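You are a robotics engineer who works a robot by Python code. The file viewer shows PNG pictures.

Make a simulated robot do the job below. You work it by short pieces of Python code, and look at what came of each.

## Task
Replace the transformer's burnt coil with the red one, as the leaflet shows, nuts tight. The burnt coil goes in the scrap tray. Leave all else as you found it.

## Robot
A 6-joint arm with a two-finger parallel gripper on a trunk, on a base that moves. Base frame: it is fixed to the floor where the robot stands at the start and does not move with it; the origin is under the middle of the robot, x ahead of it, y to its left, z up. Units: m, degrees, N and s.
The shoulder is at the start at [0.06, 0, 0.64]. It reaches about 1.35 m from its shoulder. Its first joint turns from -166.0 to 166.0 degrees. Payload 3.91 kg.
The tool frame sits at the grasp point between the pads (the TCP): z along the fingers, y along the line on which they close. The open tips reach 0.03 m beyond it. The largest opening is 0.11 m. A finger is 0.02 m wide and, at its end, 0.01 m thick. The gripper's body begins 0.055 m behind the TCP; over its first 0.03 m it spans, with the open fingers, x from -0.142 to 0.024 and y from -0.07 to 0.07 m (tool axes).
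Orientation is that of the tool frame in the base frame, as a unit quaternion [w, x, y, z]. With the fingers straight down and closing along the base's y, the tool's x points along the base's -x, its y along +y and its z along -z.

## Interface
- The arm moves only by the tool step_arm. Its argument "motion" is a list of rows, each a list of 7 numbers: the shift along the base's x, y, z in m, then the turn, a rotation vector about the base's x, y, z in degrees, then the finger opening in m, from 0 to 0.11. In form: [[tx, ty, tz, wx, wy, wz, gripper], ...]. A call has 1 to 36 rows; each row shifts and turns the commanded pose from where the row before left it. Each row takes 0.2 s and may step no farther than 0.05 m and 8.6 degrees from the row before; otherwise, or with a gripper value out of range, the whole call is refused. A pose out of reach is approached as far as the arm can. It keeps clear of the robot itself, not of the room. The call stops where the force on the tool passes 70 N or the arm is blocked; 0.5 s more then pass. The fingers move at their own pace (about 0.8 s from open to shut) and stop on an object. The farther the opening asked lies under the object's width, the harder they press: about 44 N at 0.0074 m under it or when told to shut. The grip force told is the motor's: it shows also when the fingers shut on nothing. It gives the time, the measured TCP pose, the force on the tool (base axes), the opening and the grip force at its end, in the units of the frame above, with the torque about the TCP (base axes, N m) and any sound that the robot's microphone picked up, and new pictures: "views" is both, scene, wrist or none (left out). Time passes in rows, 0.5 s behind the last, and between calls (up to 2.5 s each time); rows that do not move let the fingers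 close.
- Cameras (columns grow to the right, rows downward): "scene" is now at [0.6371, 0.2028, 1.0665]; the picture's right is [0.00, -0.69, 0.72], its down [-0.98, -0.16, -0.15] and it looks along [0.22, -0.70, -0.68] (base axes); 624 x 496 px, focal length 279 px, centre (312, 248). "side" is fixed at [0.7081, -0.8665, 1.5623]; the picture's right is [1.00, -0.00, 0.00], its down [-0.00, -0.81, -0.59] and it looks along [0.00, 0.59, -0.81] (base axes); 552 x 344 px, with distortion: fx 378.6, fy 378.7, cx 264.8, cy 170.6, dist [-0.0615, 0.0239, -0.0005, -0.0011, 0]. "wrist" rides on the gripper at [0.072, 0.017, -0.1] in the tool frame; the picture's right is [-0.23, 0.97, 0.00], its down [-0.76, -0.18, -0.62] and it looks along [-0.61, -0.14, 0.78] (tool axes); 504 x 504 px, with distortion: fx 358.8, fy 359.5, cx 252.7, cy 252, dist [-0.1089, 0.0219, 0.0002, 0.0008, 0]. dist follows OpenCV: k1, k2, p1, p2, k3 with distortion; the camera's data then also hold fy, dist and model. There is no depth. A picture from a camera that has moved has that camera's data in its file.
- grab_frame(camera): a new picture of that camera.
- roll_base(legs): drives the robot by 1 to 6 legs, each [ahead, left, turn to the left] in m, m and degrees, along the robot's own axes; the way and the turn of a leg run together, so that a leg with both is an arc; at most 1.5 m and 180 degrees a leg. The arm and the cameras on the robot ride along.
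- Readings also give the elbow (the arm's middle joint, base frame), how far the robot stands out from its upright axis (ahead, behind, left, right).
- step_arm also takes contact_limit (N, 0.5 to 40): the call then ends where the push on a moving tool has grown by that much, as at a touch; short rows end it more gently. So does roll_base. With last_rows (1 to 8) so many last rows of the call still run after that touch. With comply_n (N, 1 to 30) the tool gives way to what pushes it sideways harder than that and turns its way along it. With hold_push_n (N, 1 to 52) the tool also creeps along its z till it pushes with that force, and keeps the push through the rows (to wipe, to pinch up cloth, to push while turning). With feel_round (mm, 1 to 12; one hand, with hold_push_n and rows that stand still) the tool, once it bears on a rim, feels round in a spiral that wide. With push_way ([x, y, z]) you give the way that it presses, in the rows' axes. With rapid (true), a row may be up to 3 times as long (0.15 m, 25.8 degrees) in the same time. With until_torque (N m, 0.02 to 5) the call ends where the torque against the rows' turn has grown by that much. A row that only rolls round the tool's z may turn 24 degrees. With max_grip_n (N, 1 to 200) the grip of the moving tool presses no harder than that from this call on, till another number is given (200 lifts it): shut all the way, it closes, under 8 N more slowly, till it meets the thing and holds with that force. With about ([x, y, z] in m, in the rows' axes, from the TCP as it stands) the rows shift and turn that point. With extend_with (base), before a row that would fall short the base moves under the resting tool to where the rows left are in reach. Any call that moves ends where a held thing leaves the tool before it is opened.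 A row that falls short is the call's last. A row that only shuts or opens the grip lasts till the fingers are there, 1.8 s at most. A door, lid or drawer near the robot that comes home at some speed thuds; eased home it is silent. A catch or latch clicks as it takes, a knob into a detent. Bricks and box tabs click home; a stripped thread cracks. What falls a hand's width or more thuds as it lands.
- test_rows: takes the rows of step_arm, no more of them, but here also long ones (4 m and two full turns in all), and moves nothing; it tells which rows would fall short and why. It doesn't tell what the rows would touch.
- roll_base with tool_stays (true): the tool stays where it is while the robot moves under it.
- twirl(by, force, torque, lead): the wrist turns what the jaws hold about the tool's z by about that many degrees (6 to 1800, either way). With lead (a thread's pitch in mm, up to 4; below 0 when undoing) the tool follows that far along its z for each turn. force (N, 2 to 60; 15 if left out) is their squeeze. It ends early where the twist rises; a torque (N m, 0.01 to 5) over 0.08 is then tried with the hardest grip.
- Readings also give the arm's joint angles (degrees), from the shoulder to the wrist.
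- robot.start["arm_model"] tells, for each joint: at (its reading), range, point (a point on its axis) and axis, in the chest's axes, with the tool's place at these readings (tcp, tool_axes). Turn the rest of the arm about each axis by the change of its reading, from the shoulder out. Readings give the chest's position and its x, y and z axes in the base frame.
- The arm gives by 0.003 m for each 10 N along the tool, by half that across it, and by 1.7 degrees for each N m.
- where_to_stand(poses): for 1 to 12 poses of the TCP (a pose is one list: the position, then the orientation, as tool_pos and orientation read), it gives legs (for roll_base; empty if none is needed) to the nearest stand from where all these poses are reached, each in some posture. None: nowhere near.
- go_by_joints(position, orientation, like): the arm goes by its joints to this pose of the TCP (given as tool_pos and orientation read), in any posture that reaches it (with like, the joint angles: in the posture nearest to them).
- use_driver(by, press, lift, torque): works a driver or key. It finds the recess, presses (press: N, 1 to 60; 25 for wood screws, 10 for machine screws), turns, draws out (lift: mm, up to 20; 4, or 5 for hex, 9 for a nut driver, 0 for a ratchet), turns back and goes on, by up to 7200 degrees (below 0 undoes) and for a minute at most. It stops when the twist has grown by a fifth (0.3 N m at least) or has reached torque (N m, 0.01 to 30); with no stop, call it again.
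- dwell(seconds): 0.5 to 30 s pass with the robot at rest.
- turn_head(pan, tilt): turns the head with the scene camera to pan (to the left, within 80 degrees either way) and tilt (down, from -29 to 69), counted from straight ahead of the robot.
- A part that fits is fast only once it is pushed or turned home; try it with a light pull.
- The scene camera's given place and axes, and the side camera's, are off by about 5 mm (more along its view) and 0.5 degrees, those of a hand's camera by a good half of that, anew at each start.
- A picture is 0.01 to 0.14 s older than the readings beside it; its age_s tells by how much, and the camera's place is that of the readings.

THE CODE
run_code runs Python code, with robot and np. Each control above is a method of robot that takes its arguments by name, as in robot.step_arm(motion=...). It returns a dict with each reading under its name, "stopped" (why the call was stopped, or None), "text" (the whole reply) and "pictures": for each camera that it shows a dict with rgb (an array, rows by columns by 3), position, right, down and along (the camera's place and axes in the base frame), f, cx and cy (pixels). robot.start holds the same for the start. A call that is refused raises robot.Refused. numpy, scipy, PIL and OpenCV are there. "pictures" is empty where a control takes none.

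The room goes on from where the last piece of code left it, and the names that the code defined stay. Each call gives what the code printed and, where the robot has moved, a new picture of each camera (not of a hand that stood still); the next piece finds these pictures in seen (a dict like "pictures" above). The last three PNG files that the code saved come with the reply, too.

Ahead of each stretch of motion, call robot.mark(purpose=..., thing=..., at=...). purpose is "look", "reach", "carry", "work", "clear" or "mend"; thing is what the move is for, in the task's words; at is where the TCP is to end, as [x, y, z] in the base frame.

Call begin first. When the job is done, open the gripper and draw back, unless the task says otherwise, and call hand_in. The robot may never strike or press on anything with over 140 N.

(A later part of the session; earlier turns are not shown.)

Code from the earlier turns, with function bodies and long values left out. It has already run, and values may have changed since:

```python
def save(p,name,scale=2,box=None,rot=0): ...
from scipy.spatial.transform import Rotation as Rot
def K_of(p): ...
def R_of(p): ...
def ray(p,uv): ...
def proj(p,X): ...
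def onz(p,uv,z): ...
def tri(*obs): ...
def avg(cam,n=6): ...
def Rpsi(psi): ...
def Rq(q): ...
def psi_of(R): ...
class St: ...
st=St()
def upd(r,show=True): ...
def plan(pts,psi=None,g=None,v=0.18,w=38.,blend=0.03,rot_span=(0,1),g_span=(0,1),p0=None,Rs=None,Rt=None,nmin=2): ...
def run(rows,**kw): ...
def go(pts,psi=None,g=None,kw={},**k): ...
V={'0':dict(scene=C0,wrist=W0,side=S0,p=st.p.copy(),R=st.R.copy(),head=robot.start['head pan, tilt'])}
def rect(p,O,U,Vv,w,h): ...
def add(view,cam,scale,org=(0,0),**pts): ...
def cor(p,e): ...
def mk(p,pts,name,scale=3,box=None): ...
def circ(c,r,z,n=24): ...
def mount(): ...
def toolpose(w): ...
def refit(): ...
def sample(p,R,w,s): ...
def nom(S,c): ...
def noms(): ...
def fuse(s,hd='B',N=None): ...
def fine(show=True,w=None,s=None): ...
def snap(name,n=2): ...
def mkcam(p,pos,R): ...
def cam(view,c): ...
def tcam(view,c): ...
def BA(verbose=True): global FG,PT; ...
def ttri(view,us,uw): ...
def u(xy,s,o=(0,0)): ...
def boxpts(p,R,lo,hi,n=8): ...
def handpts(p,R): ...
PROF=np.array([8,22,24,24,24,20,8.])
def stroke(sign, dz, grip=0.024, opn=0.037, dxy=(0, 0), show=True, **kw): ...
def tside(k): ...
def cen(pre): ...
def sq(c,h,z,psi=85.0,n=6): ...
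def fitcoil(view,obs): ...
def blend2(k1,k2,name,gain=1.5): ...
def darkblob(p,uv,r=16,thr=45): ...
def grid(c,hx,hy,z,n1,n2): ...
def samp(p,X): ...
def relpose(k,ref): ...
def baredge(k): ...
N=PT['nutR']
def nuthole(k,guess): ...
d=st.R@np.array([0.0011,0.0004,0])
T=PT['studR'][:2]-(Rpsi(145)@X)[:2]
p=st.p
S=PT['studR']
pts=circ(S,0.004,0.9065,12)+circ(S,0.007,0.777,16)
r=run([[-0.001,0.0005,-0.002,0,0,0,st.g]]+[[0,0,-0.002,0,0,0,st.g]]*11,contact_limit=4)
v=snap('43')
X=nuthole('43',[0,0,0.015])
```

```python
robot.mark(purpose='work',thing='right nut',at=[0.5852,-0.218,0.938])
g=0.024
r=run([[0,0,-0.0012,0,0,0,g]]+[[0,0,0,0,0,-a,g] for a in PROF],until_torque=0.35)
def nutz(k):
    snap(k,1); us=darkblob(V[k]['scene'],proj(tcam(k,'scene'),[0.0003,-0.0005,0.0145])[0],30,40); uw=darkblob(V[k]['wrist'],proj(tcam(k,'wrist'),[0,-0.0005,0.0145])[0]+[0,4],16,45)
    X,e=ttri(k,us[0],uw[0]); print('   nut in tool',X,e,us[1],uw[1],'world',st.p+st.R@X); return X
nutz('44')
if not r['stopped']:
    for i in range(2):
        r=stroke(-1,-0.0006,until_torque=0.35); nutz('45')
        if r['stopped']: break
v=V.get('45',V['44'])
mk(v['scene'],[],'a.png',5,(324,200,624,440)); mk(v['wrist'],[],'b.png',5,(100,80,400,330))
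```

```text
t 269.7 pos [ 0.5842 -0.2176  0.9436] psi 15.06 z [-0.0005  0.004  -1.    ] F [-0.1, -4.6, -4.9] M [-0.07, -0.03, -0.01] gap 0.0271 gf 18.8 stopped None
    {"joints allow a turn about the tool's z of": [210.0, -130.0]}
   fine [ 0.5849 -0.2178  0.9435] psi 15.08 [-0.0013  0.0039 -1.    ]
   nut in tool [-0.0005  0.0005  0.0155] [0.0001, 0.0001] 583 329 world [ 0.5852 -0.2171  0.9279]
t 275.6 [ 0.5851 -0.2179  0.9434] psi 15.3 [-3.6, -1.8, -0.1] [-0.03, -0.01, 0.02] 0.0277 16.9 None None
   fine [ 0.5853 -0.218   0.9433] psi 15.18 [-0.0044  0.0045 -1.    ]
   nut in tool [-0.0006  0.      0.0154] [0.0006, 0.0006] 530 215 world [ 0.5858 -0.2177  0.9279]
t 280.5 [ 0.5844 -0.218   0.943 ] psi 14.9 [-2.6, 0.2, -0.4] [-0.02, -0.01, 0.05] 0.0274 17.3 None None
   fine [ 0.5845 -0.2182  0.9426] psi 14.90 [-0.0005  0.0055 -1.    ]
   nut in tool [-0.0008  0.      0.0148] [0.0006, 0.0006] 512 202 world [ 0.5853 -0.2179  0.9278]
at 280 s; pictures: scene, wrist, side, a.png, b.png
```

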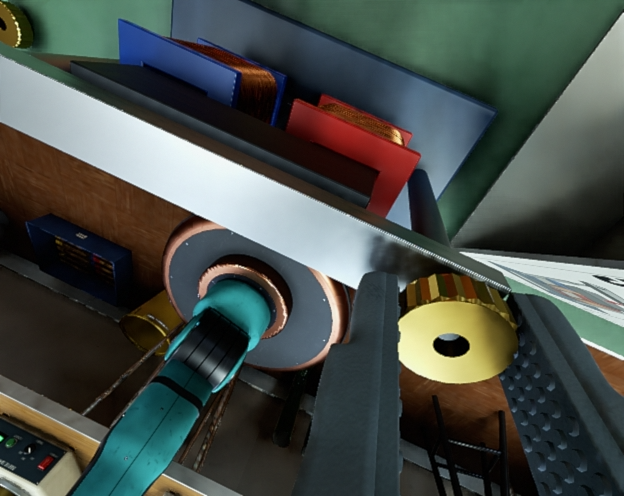

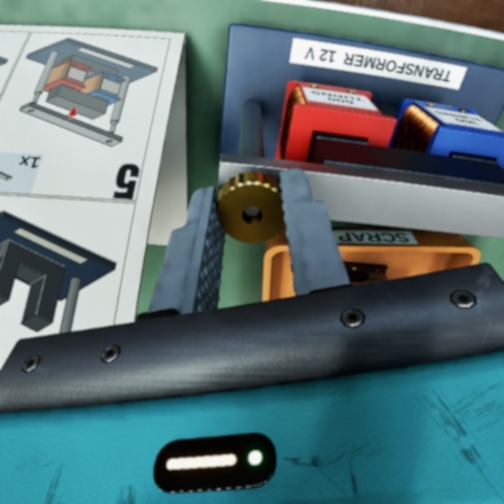

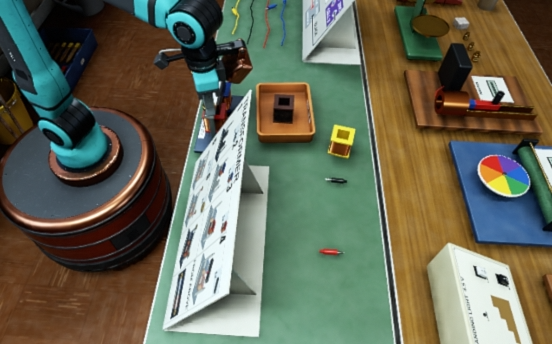

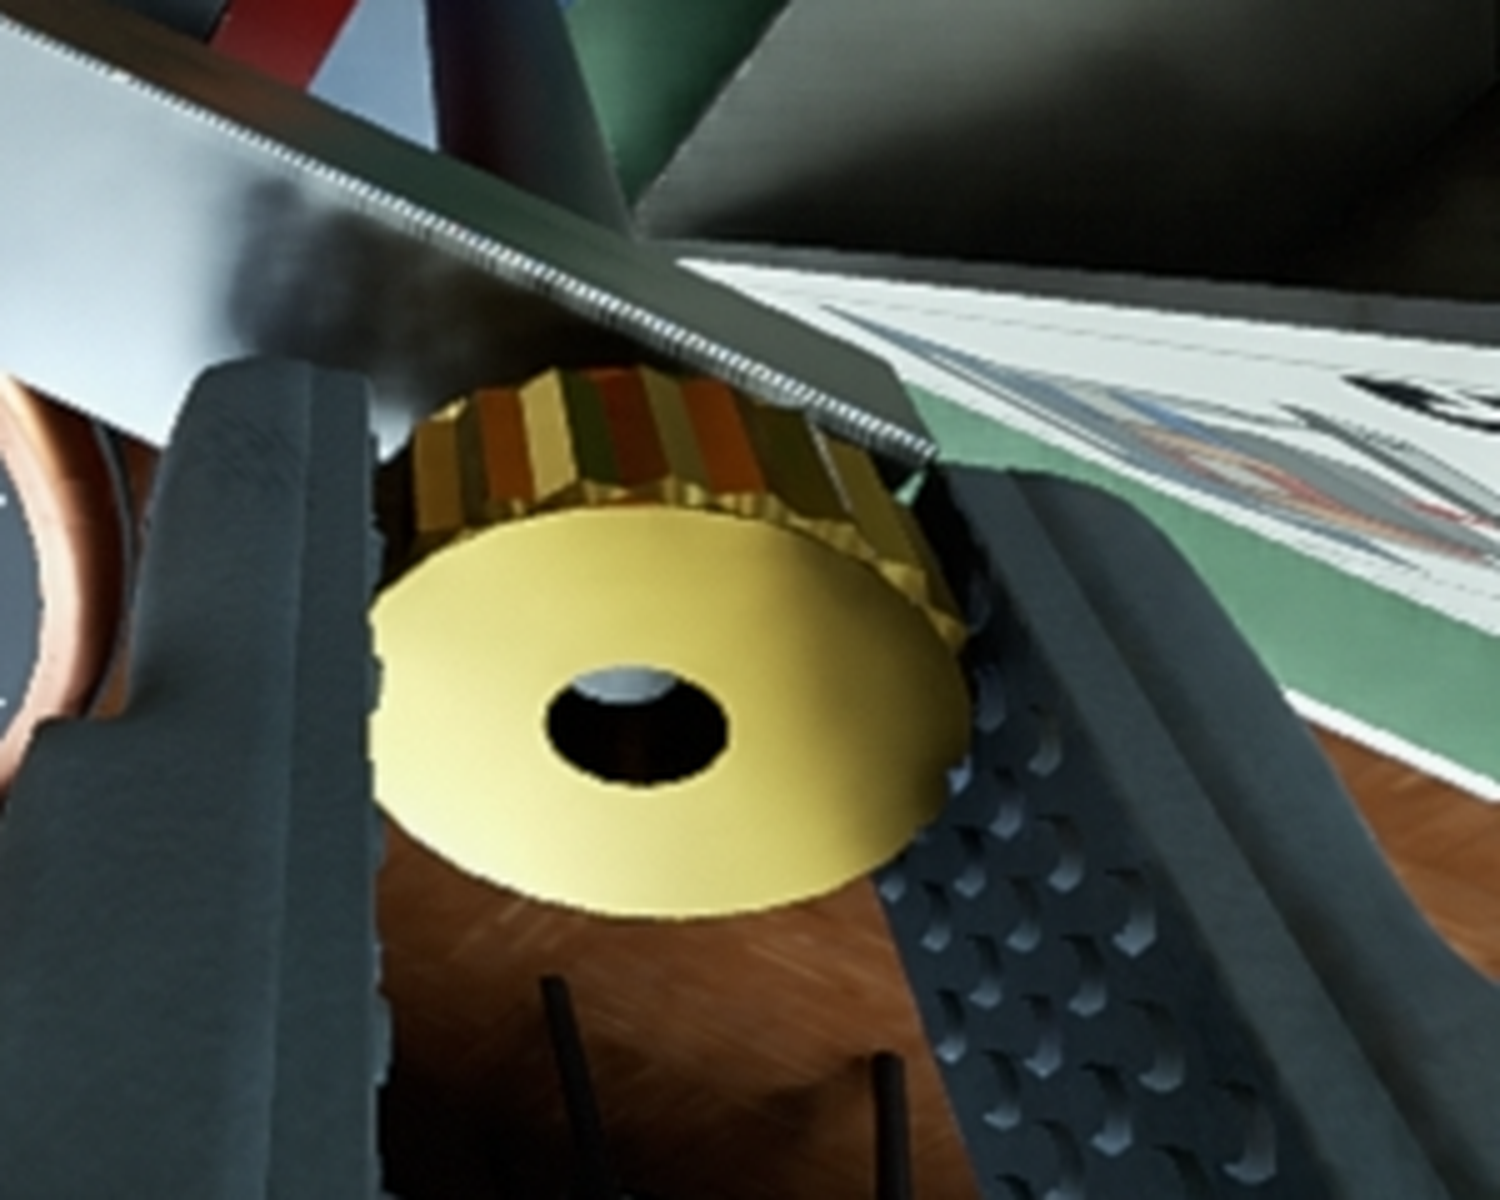

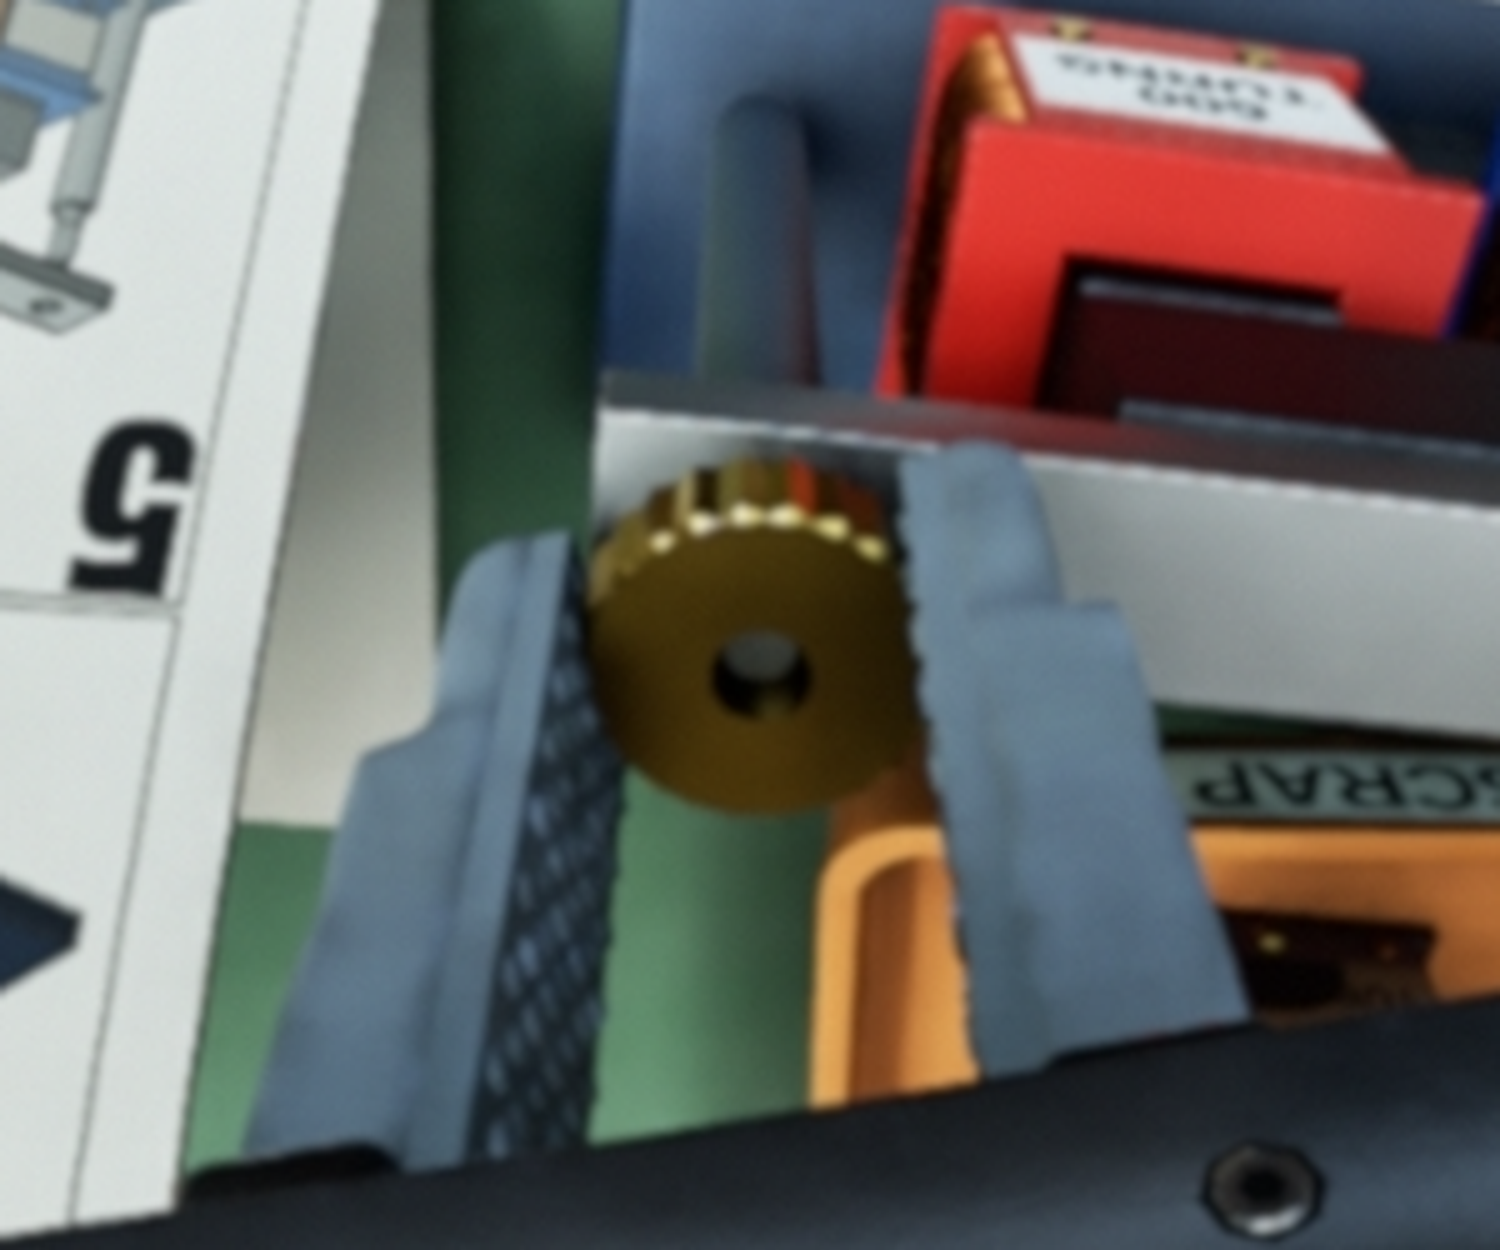

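```python
for i in range(10):
    r=stroke(-1,-0.00044,dxy=(-0.0002*(i==0),0),until_torque=0.2)
    if r['stopped'] or abs(r['moment'][2])>0.15 or np.linalg.norm(r['ft_force'])>12: break
print(i,r['text']); v=snap('46')
mk(v['scene'],[],'a.png',5,(324,200,624,440)); mk(v['wrist'],[],'b.png',5,(100,80,400,330))
```

```text
t 285.4 [ 0.5845 -0.218   0.943 ] psi 15.1 [2.7, 0.7, -0.4] [-0.04, -0.07, 0.04] 0.0274 16.8 None None
t 290.5 [ 0.5849 -0.2172  0.9417] psi 15.2 [-2.4, -3.5, 0.3] [-0.01, -0.02, 0.01] 0.0272 17.1 None None
t 295.9 [ 0.5842 -0.2179  0.9414] psi 15.3 [2.3, 0.3, -0.1] [-0.03, -0.05, 0.01] 0.0275 16.4 None None
t 300.7 [ 0.5841 -0.218   0.9411] psi 15.3 [-2.8, -1.2, 0.5] [-0.06, -0.01, 0.03] 0.0271 16.9 None None
t 305.4 [ 0.5858 -0.2192  0.9415] psi 14.9 [-2.7, 0.2, 0.7] [-0.01, 0.02, 0.05] 0.027 17.1 None None
t 310.3 [ 0.5865 -0.2184  0.9395] psi 15.2 [2.5, 0.1, 0.5] [-0.01, -0.04, 0.04] 0.027 17.1 None None
t 315.5 [ 0.5858 -0.2175  0.9399] psi 15.1 [2.5, -3.4, 0.8] [-0.02, 0.01, 0.03] 0.0277 17.2 None None
t 321.3 [ 0.5853 -0.2173  0.939 ] psi 15.4 [2.9, -0.2, 0.1] [-0.07, 0.01, 0.06] 0.0272 17.3 None None
t 325.5 [ 0.5849 -0.2169  0.939 ] psi 108.6 [0.6, -0.3, 0.3] [0.05, -0.07, -0.39] 0.0279 23.6 stopped in row 6: the torque grew by the amount asked; the commanded pose is now the measured one None
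8 time_s: 325.5
tool_pos: [0.5849, -0.2169, 0.939]
orientation: [-0.001, 0.812, -0.584, -0.003]
ft_force: [0.6, -0.3, 0.3]
moment: [0.05, -0.07, -0.39]
finger_gap: 0.0279
finger_force: 23.6
joint angles: [22.6, -2.1, 0.0, 106.2, 0.2, 76.1, -131.2]
elbow: [0.0806, -0.0106, 1.232]
joints allow a turn about the tool's z of: [300.0, -40.0]
robot x, y, heading: [0.0008, -0.0036, -0.1]
stands out: [0.646, 0.305, 0.305, 0.318]
chest position: [0.0601, -0.0007, 0.6398]
chest axes: [[1.0, 0.0, -0.0027], [0.0, 1.0, 0.0007], [0.0027, -0.0007, 1.0]]
head pan, tilt: [14.8, 30.7]
stopped in row 6: the torque grew by the amount asked; the commanded pose is now the measured one
   fine [ 0.5852 -0.2175  0.9393] psi 108.57 [-0.0036  0.0047 -1.    ]
at 325 s; pictures: scene, wrist, side, a.png, b.png
```

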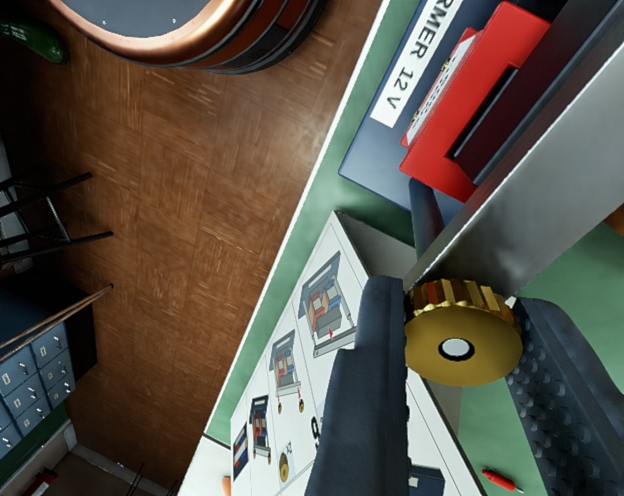

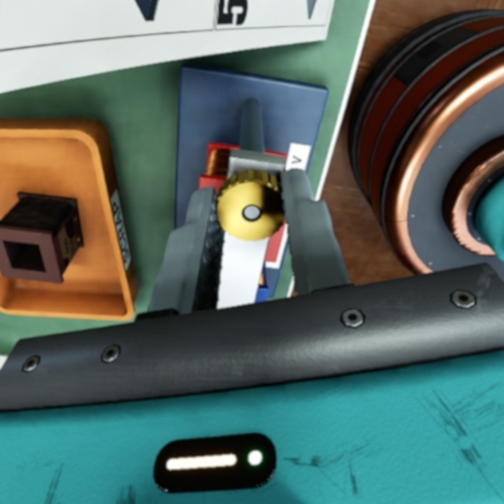

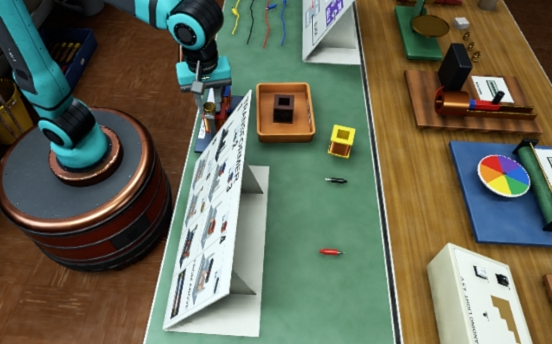

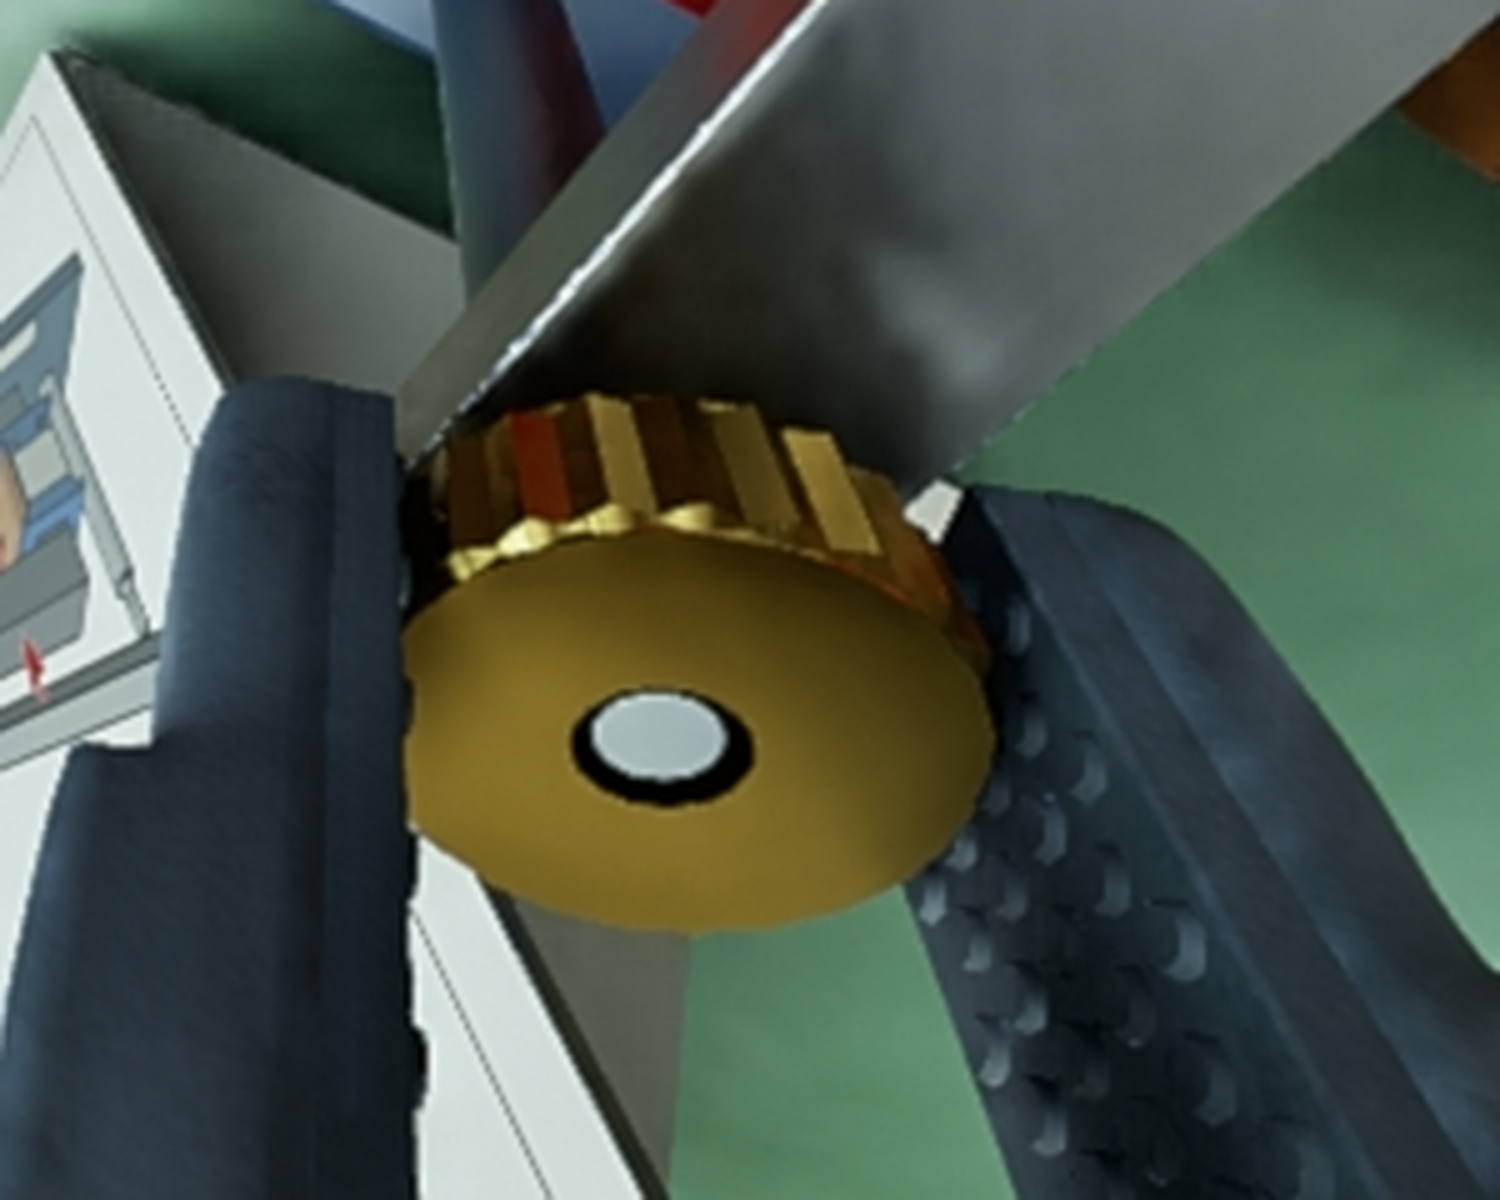

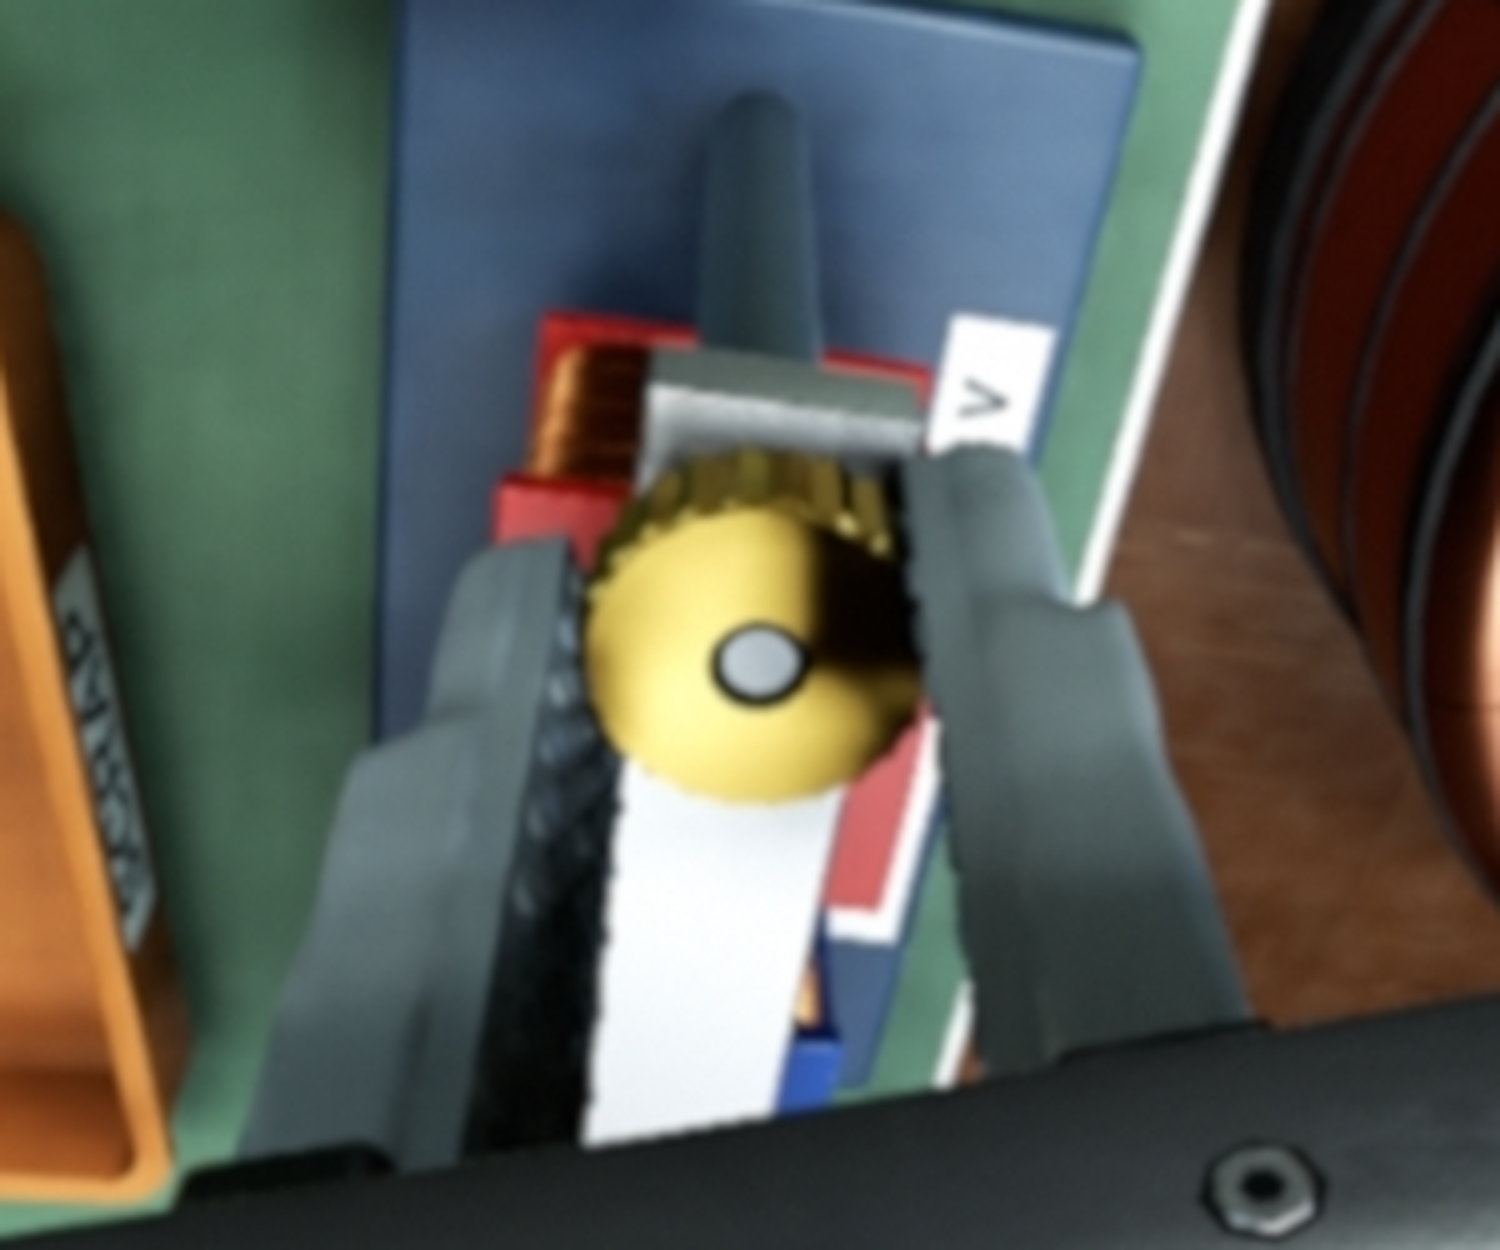

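```python
def tighten(target=0.6,maxdeg=45):
    tot=0; step=2.0
    while tot<maxdeg and psi_of(st.R)>18:
        r=robot.step_arm(motion=[[0,0,0,0,0,-step/2,0.018]]*2); st.g=0.018; upd(r,False); tot+=step
        m=r['moment'][2]; print(tot,'psi %.2f'%psi_of(st.R),r['ft_force'],r['moment'],r['finger_gap'],r['finger_force'],r['stopped'],[l for l in r['text'].split('\n') if 'sound' in l or 'heard' in l])
        if m>=target or r['stopped']: break
        step=1.5 if m>0.35 else 3.0
    return r
r=tighten(0.6,20)
v=snap('47'); blend2('47','46','c.png')
```

```text
2.0 psi 108.80 [-2.5, -0.5, -0.1] [-0.02, -0.03, 0.24] 0.0272 40.8 None []
5.0 psi 106.10 [1.1, -0.3, 0.8] [0.0, -0.06, 0.49] 0.0269 41.2 None []
6.5 psi 104.95 [-0.8, 2.3, -1.1] [0.03, -0.04, 0.51] 0.0269 40.8 None []
8.0 psi 103.23 [0.5, 1.0, 1.3] [0.03, -0.02, 0.54] 0.0269 40.6 None []
9.5 psi 101.93 [0.5, 2.3, 0.9] [0.04, -0.07, 0.59] 0.0269 40.9 None []
11.0 psi 100.30 [-1.3, 1.4, -0.2] [-0.04, -0.12, 0.51] 0.0269 41.5 None []
12.5 psi 99.01 [0.7, 1.9, 0.6] [0.09, -0.2, 0.59] 0.027 41.4 None []
14.0 psi 97.86 [-0.5, 0.8, -0.6] [0.06, 0.1, 0.69] 0.027 40.8 None []
   fine [ 0.5852 -0.2176  0.9392] psi 97.82 [-0.0023  0.0064 -1.    ]
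at 333 s; pictures: scene, wrist, side, c.png
```

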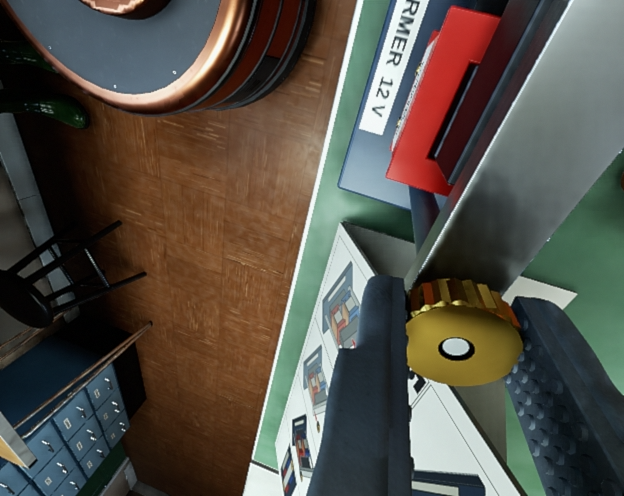

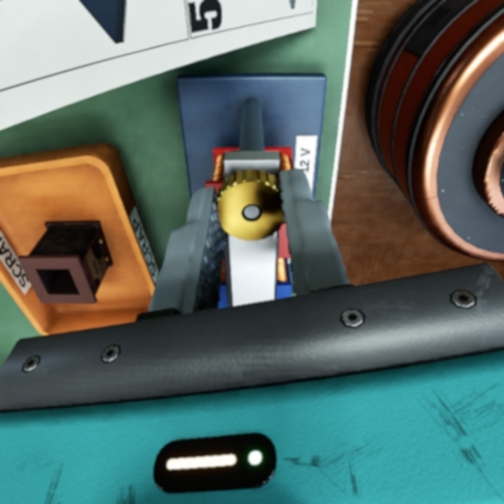

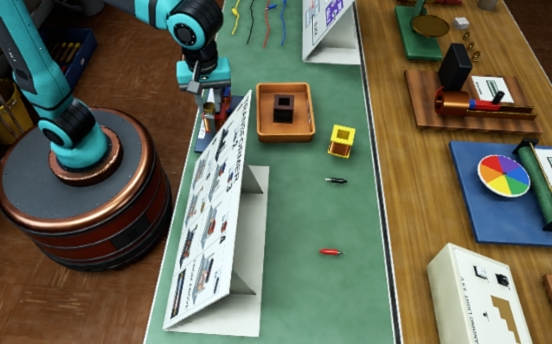

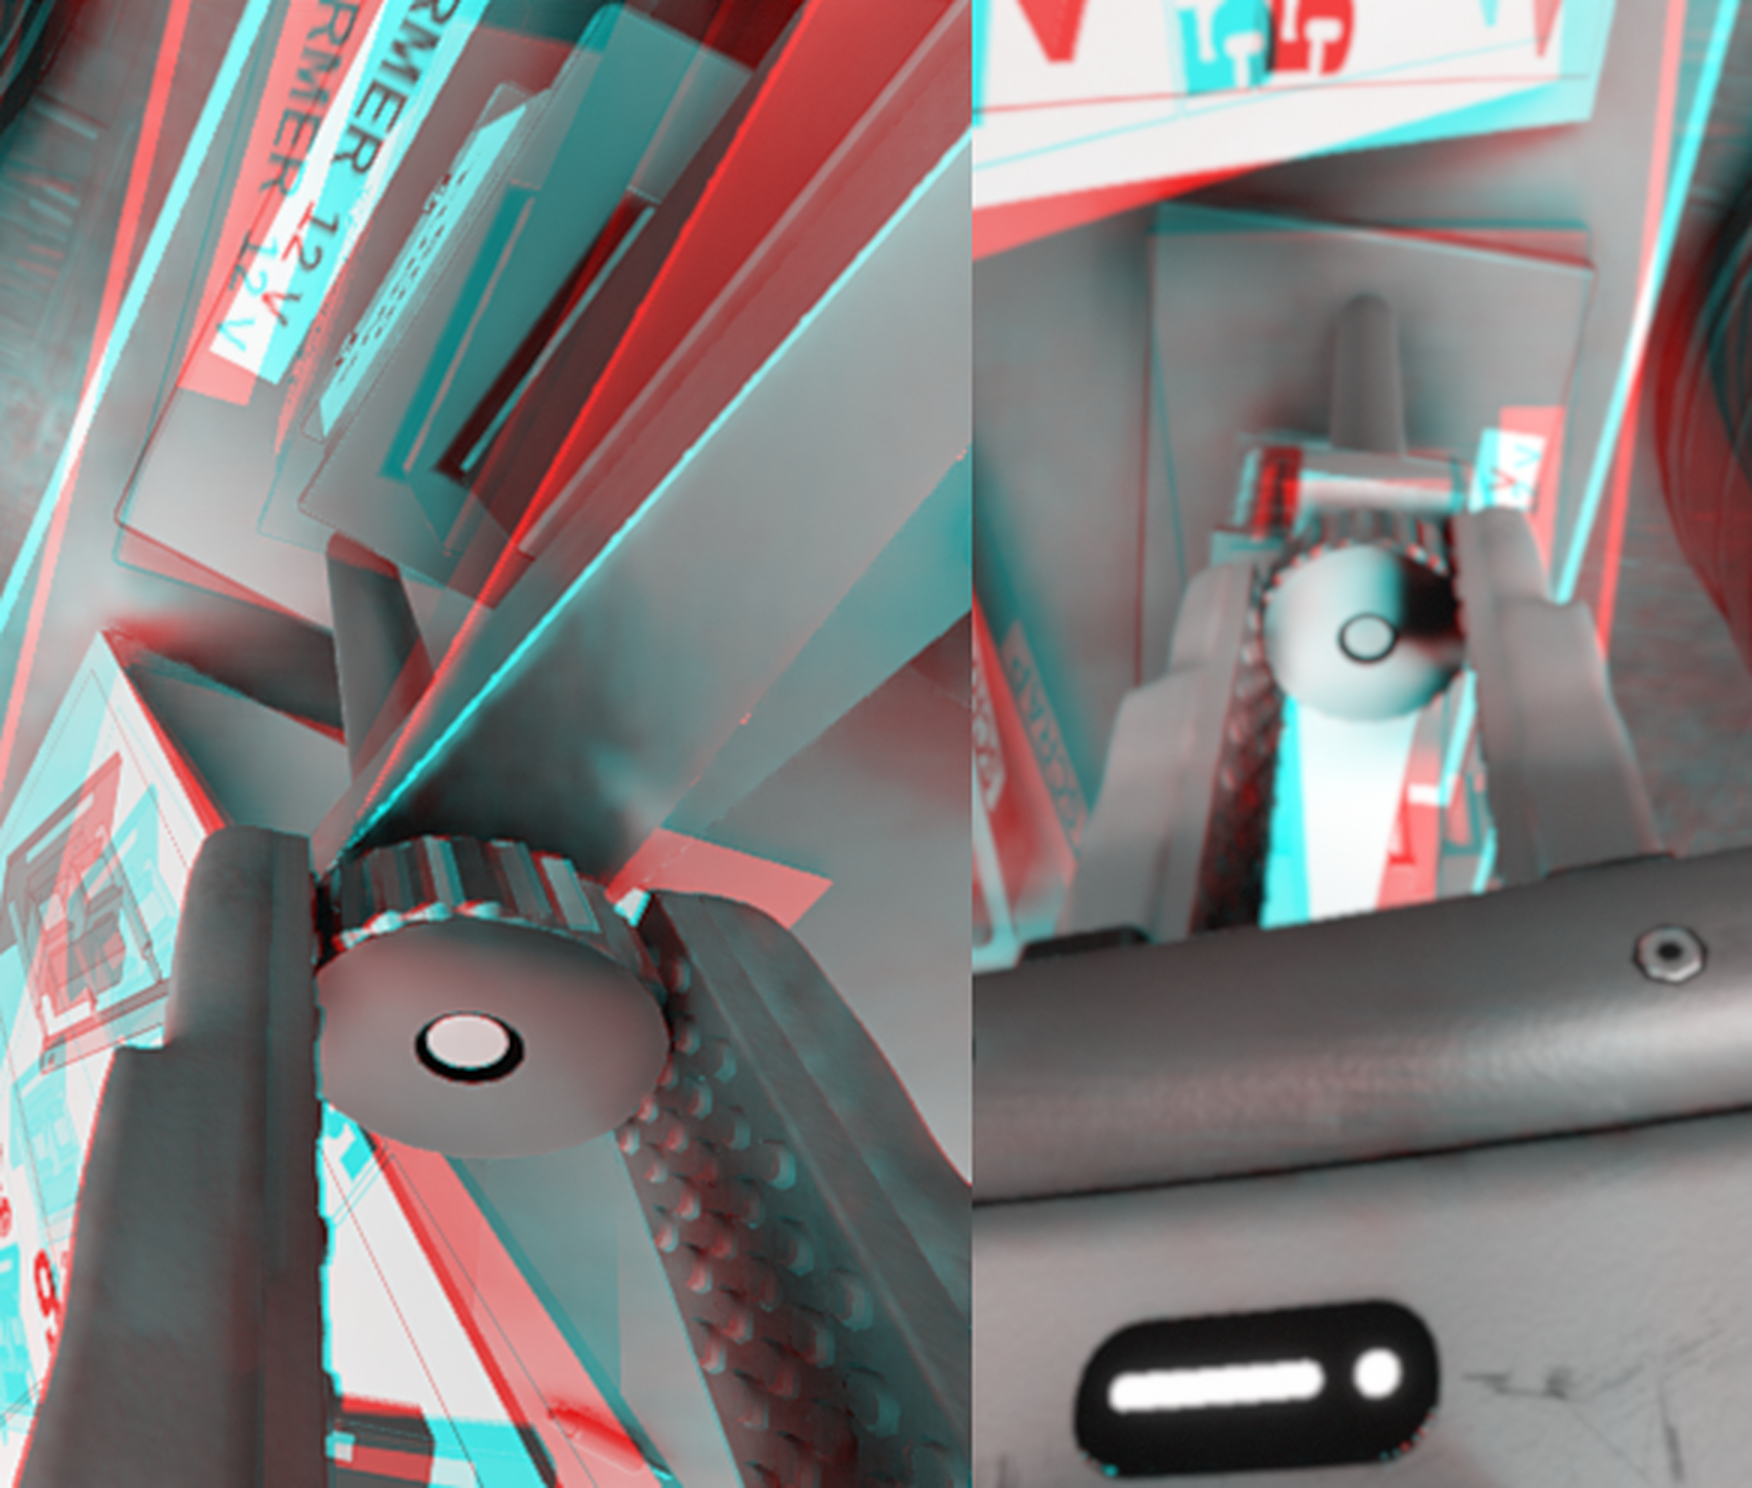

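```python
robot.mark(purpose='clear',thing='right nut',at=[*map(float,st.p[:2]),0.97])
run([[0,0,0,0,0,0,0.042]]); v=snap('48')
N=PT['nutL']
robot.mark(purpose='reach',thing='left nut',at=[float(N[0]),float(N[1]),0.793])
p=st.p
st.R=Rot.from_matrix([st.R,Rpsi(psi_of(st.R))]).mean().as_matrix()
go([[p[0],p[1],0.985],[N[0],N[1],0.985],[N[0],N[1],0.822]],psi=140,blend=[0.025,0.09],rot_span=(0.1,0.65),v=0.2)
run([[0,0,-0.006,0,0,0,st.g],[0,0,-0.003,0,0,0,st.g],[0,0,-0.001,0,0,0,st.g]])
v=snap('49'); X=nuthole('49',st.R.T@(N-st.p)); print(st.p+st.R@X)
```

```text
t 333.8 pos [ 0.5846 -0.2173  0.9397] psi 96.08 z [-0.0046  0.0068 -1.    ] F [-0.1, -0.1, -0.4] M [0.0, 0.0, 0.0] gap 0.0417 gf 0.0 stopped None
    {'mean force': [0.11, -0.1, -0.66], "joints allow a turn about the tool's z of": [290.0, -50.0]}
   fine [ 0.5843 -0.2177  0.9395] psi 96.18 [-0.0031  0.0079 -1.    ]
t 338.1 pos [0.5929 0.1261 0.8225] psi 140.23 z [-0.0019  0.0007 -1.    ] F [-0.4, -0.1, 0.5] M [0.01, 0.01, 0.01] gap 0.0417 gf 0.2 stopped None
    {"joints allow a turn about the tool's z of": [300.0, -40.0]}
t 339.3 pos [0.5941 0.1259 0.8121] psi 140.23 z [-0.0019  0.0007 -1.    ] F [-0.1, 0.3, 0.2] M [0.02, -0.05, 0.01] gap 0.0417 gf 0.1 stopped None
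    {"joints allow a turn about the tool's z of": [300.0, -40.0]}
   fine [0.5936 0.1253 0.8121] psi 140.21 [-0.0027  0.0016 -1.    ]
hole (array([442.513, 301.621]), np.int64(463)) (array([254.3543, 191.6357]), np.int64(199)) [0.0002 0.0004 0.0337] [0.0001, 0.0001]
[0.5935 0.125  0.7785]
at 339 s; pictures: scene, wrist, side
```

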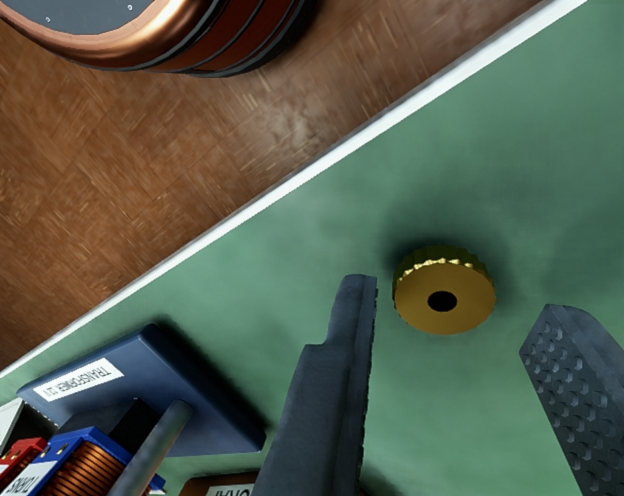

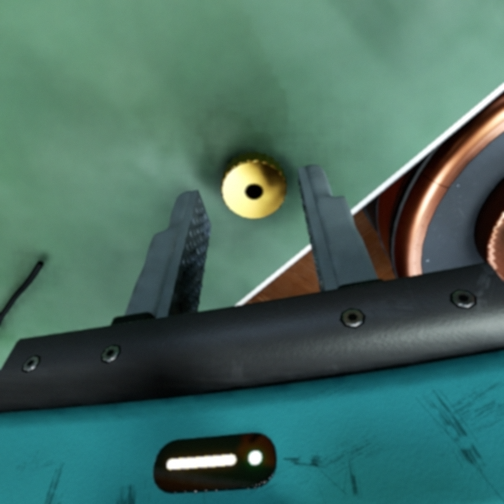

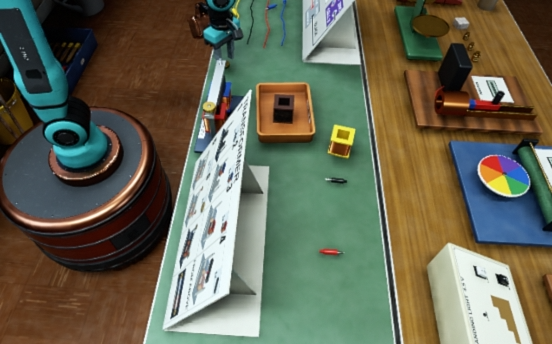

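```python
d=st.R@np.array([0.0002,0.0006,0])
run([[d[0],d[1],-0.008,0,0,0,0.042],[0,0,-0.008,0,0,0,0.04],[0,0,-0.003,0,0,0,0.038]])
run([[0,0,0,0,0,0,0.021]]); v=snap('50')
T=np.array([0.6003,-0.0426])
robot.mark(purpose='carry',thing='left nut',at=[*map(float,T),0.944])
p=st.p
st.R=Rot.from_matrix([st.R,Rpsi(psi_of(st.R))]).mean().as_matrix()
r=go([[p[0],p[1],0.995],[T[0],T[1],0.995],[T[0],T[1],0.970]],psi=160,blend=[0.08,0.024],rot_span=(0.1,0.8),v=0.15)
if not r['stopped']: run([[0,0,-0.003,0,0,0,st.g],[0,0,-0.002,0,0,0,st.g],[0,0,-0.001,0,0,0,st.g]])
v=snap('51'); X=nuthole('51',[0,0,0.015]); B=st.p+st.R@(X+[0,0,0.016]); print('stud',PT['studL'],'nut bottom',B)
pts=circ(B,0.004,0.9065,12)+circ(B,0.007,0.777,16)+[st.p+st.R@X]
mk(cam('51','scene'),pts,'a.png',6,(340,110,560,370)); mk(cam('51','wrist'),pts,'b.png',8,(170,70,330,250))
```

```text
t 340.4 pos [0.5939 0.1237 0.7938] psi 140.23 z [-0.0044 -0.0005 -1.    ] F [0.3, -0.4, -1.1] M [0.02, -0.01, -0.02] gap 0.0393 gf 0.0 stopped None
    {"joints allow a turn about the tool's z of": [300.0, -40.0]}
t 341.2 pos [0.5931 0.1256 0.7922] psi 140.12 z [-0.0063  0.0002 -1.    ] F [0.4, -0.7, 0.0] M [-0.02, -0.01, 0.0] gap 0.0284 gf 32.3 stopped None
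    {'mean force': [-0.09, -0.41, 0.14], "joints allow a turn about the tool's z of": [300.0, -40.0]}
   fine [0.5932 0.1255 0.7923] psi 140.18 [-0.0052 -0.0001 -1.    ]
t 345.0 pos [ 0.6004 -0.0438  0.9691] psi 159.85 z [ 0.0013 -0.0043 -1.    ] F [0.5, -1.2, -1.0] M [-0.01, 0.0, -0.03] gap 0.0283 gf 43.0 stopped None
    {"joints allow a turn about the tool's z of": [330.0, 0.0]}
t 346.0 pos [ 0.5997 -0.0446  0.9647] psi 159.85 z [ 0.0013 -0.0043 -1.    ] F [-0.2, 0.4, -0.3] M [-0.01, 0.04, 0.0] gap 0.0283 gf 43.4 stopped None
    {"joints allow a turn about the tool's z of": [330.0, 0.0]}
   fine [ 0.5998 -0.0448  0.9646] psi 159.80 [ 0.001  -0.0024 -1.    ]
hole (array([455.1619, 353.8029]), np.int64(624)) (array([252.6589, 215.2897]), np.int64(214)) [ 0.0003 -0.0002  0.0139] [0.0, 0.0]
stud [ 0.6012 -0.0423  0.9227] nut bottom [ 0.6002 -0.0448  0.9347]
at 346 s; pictures: scene, wrist, side, a.png, b.png
```

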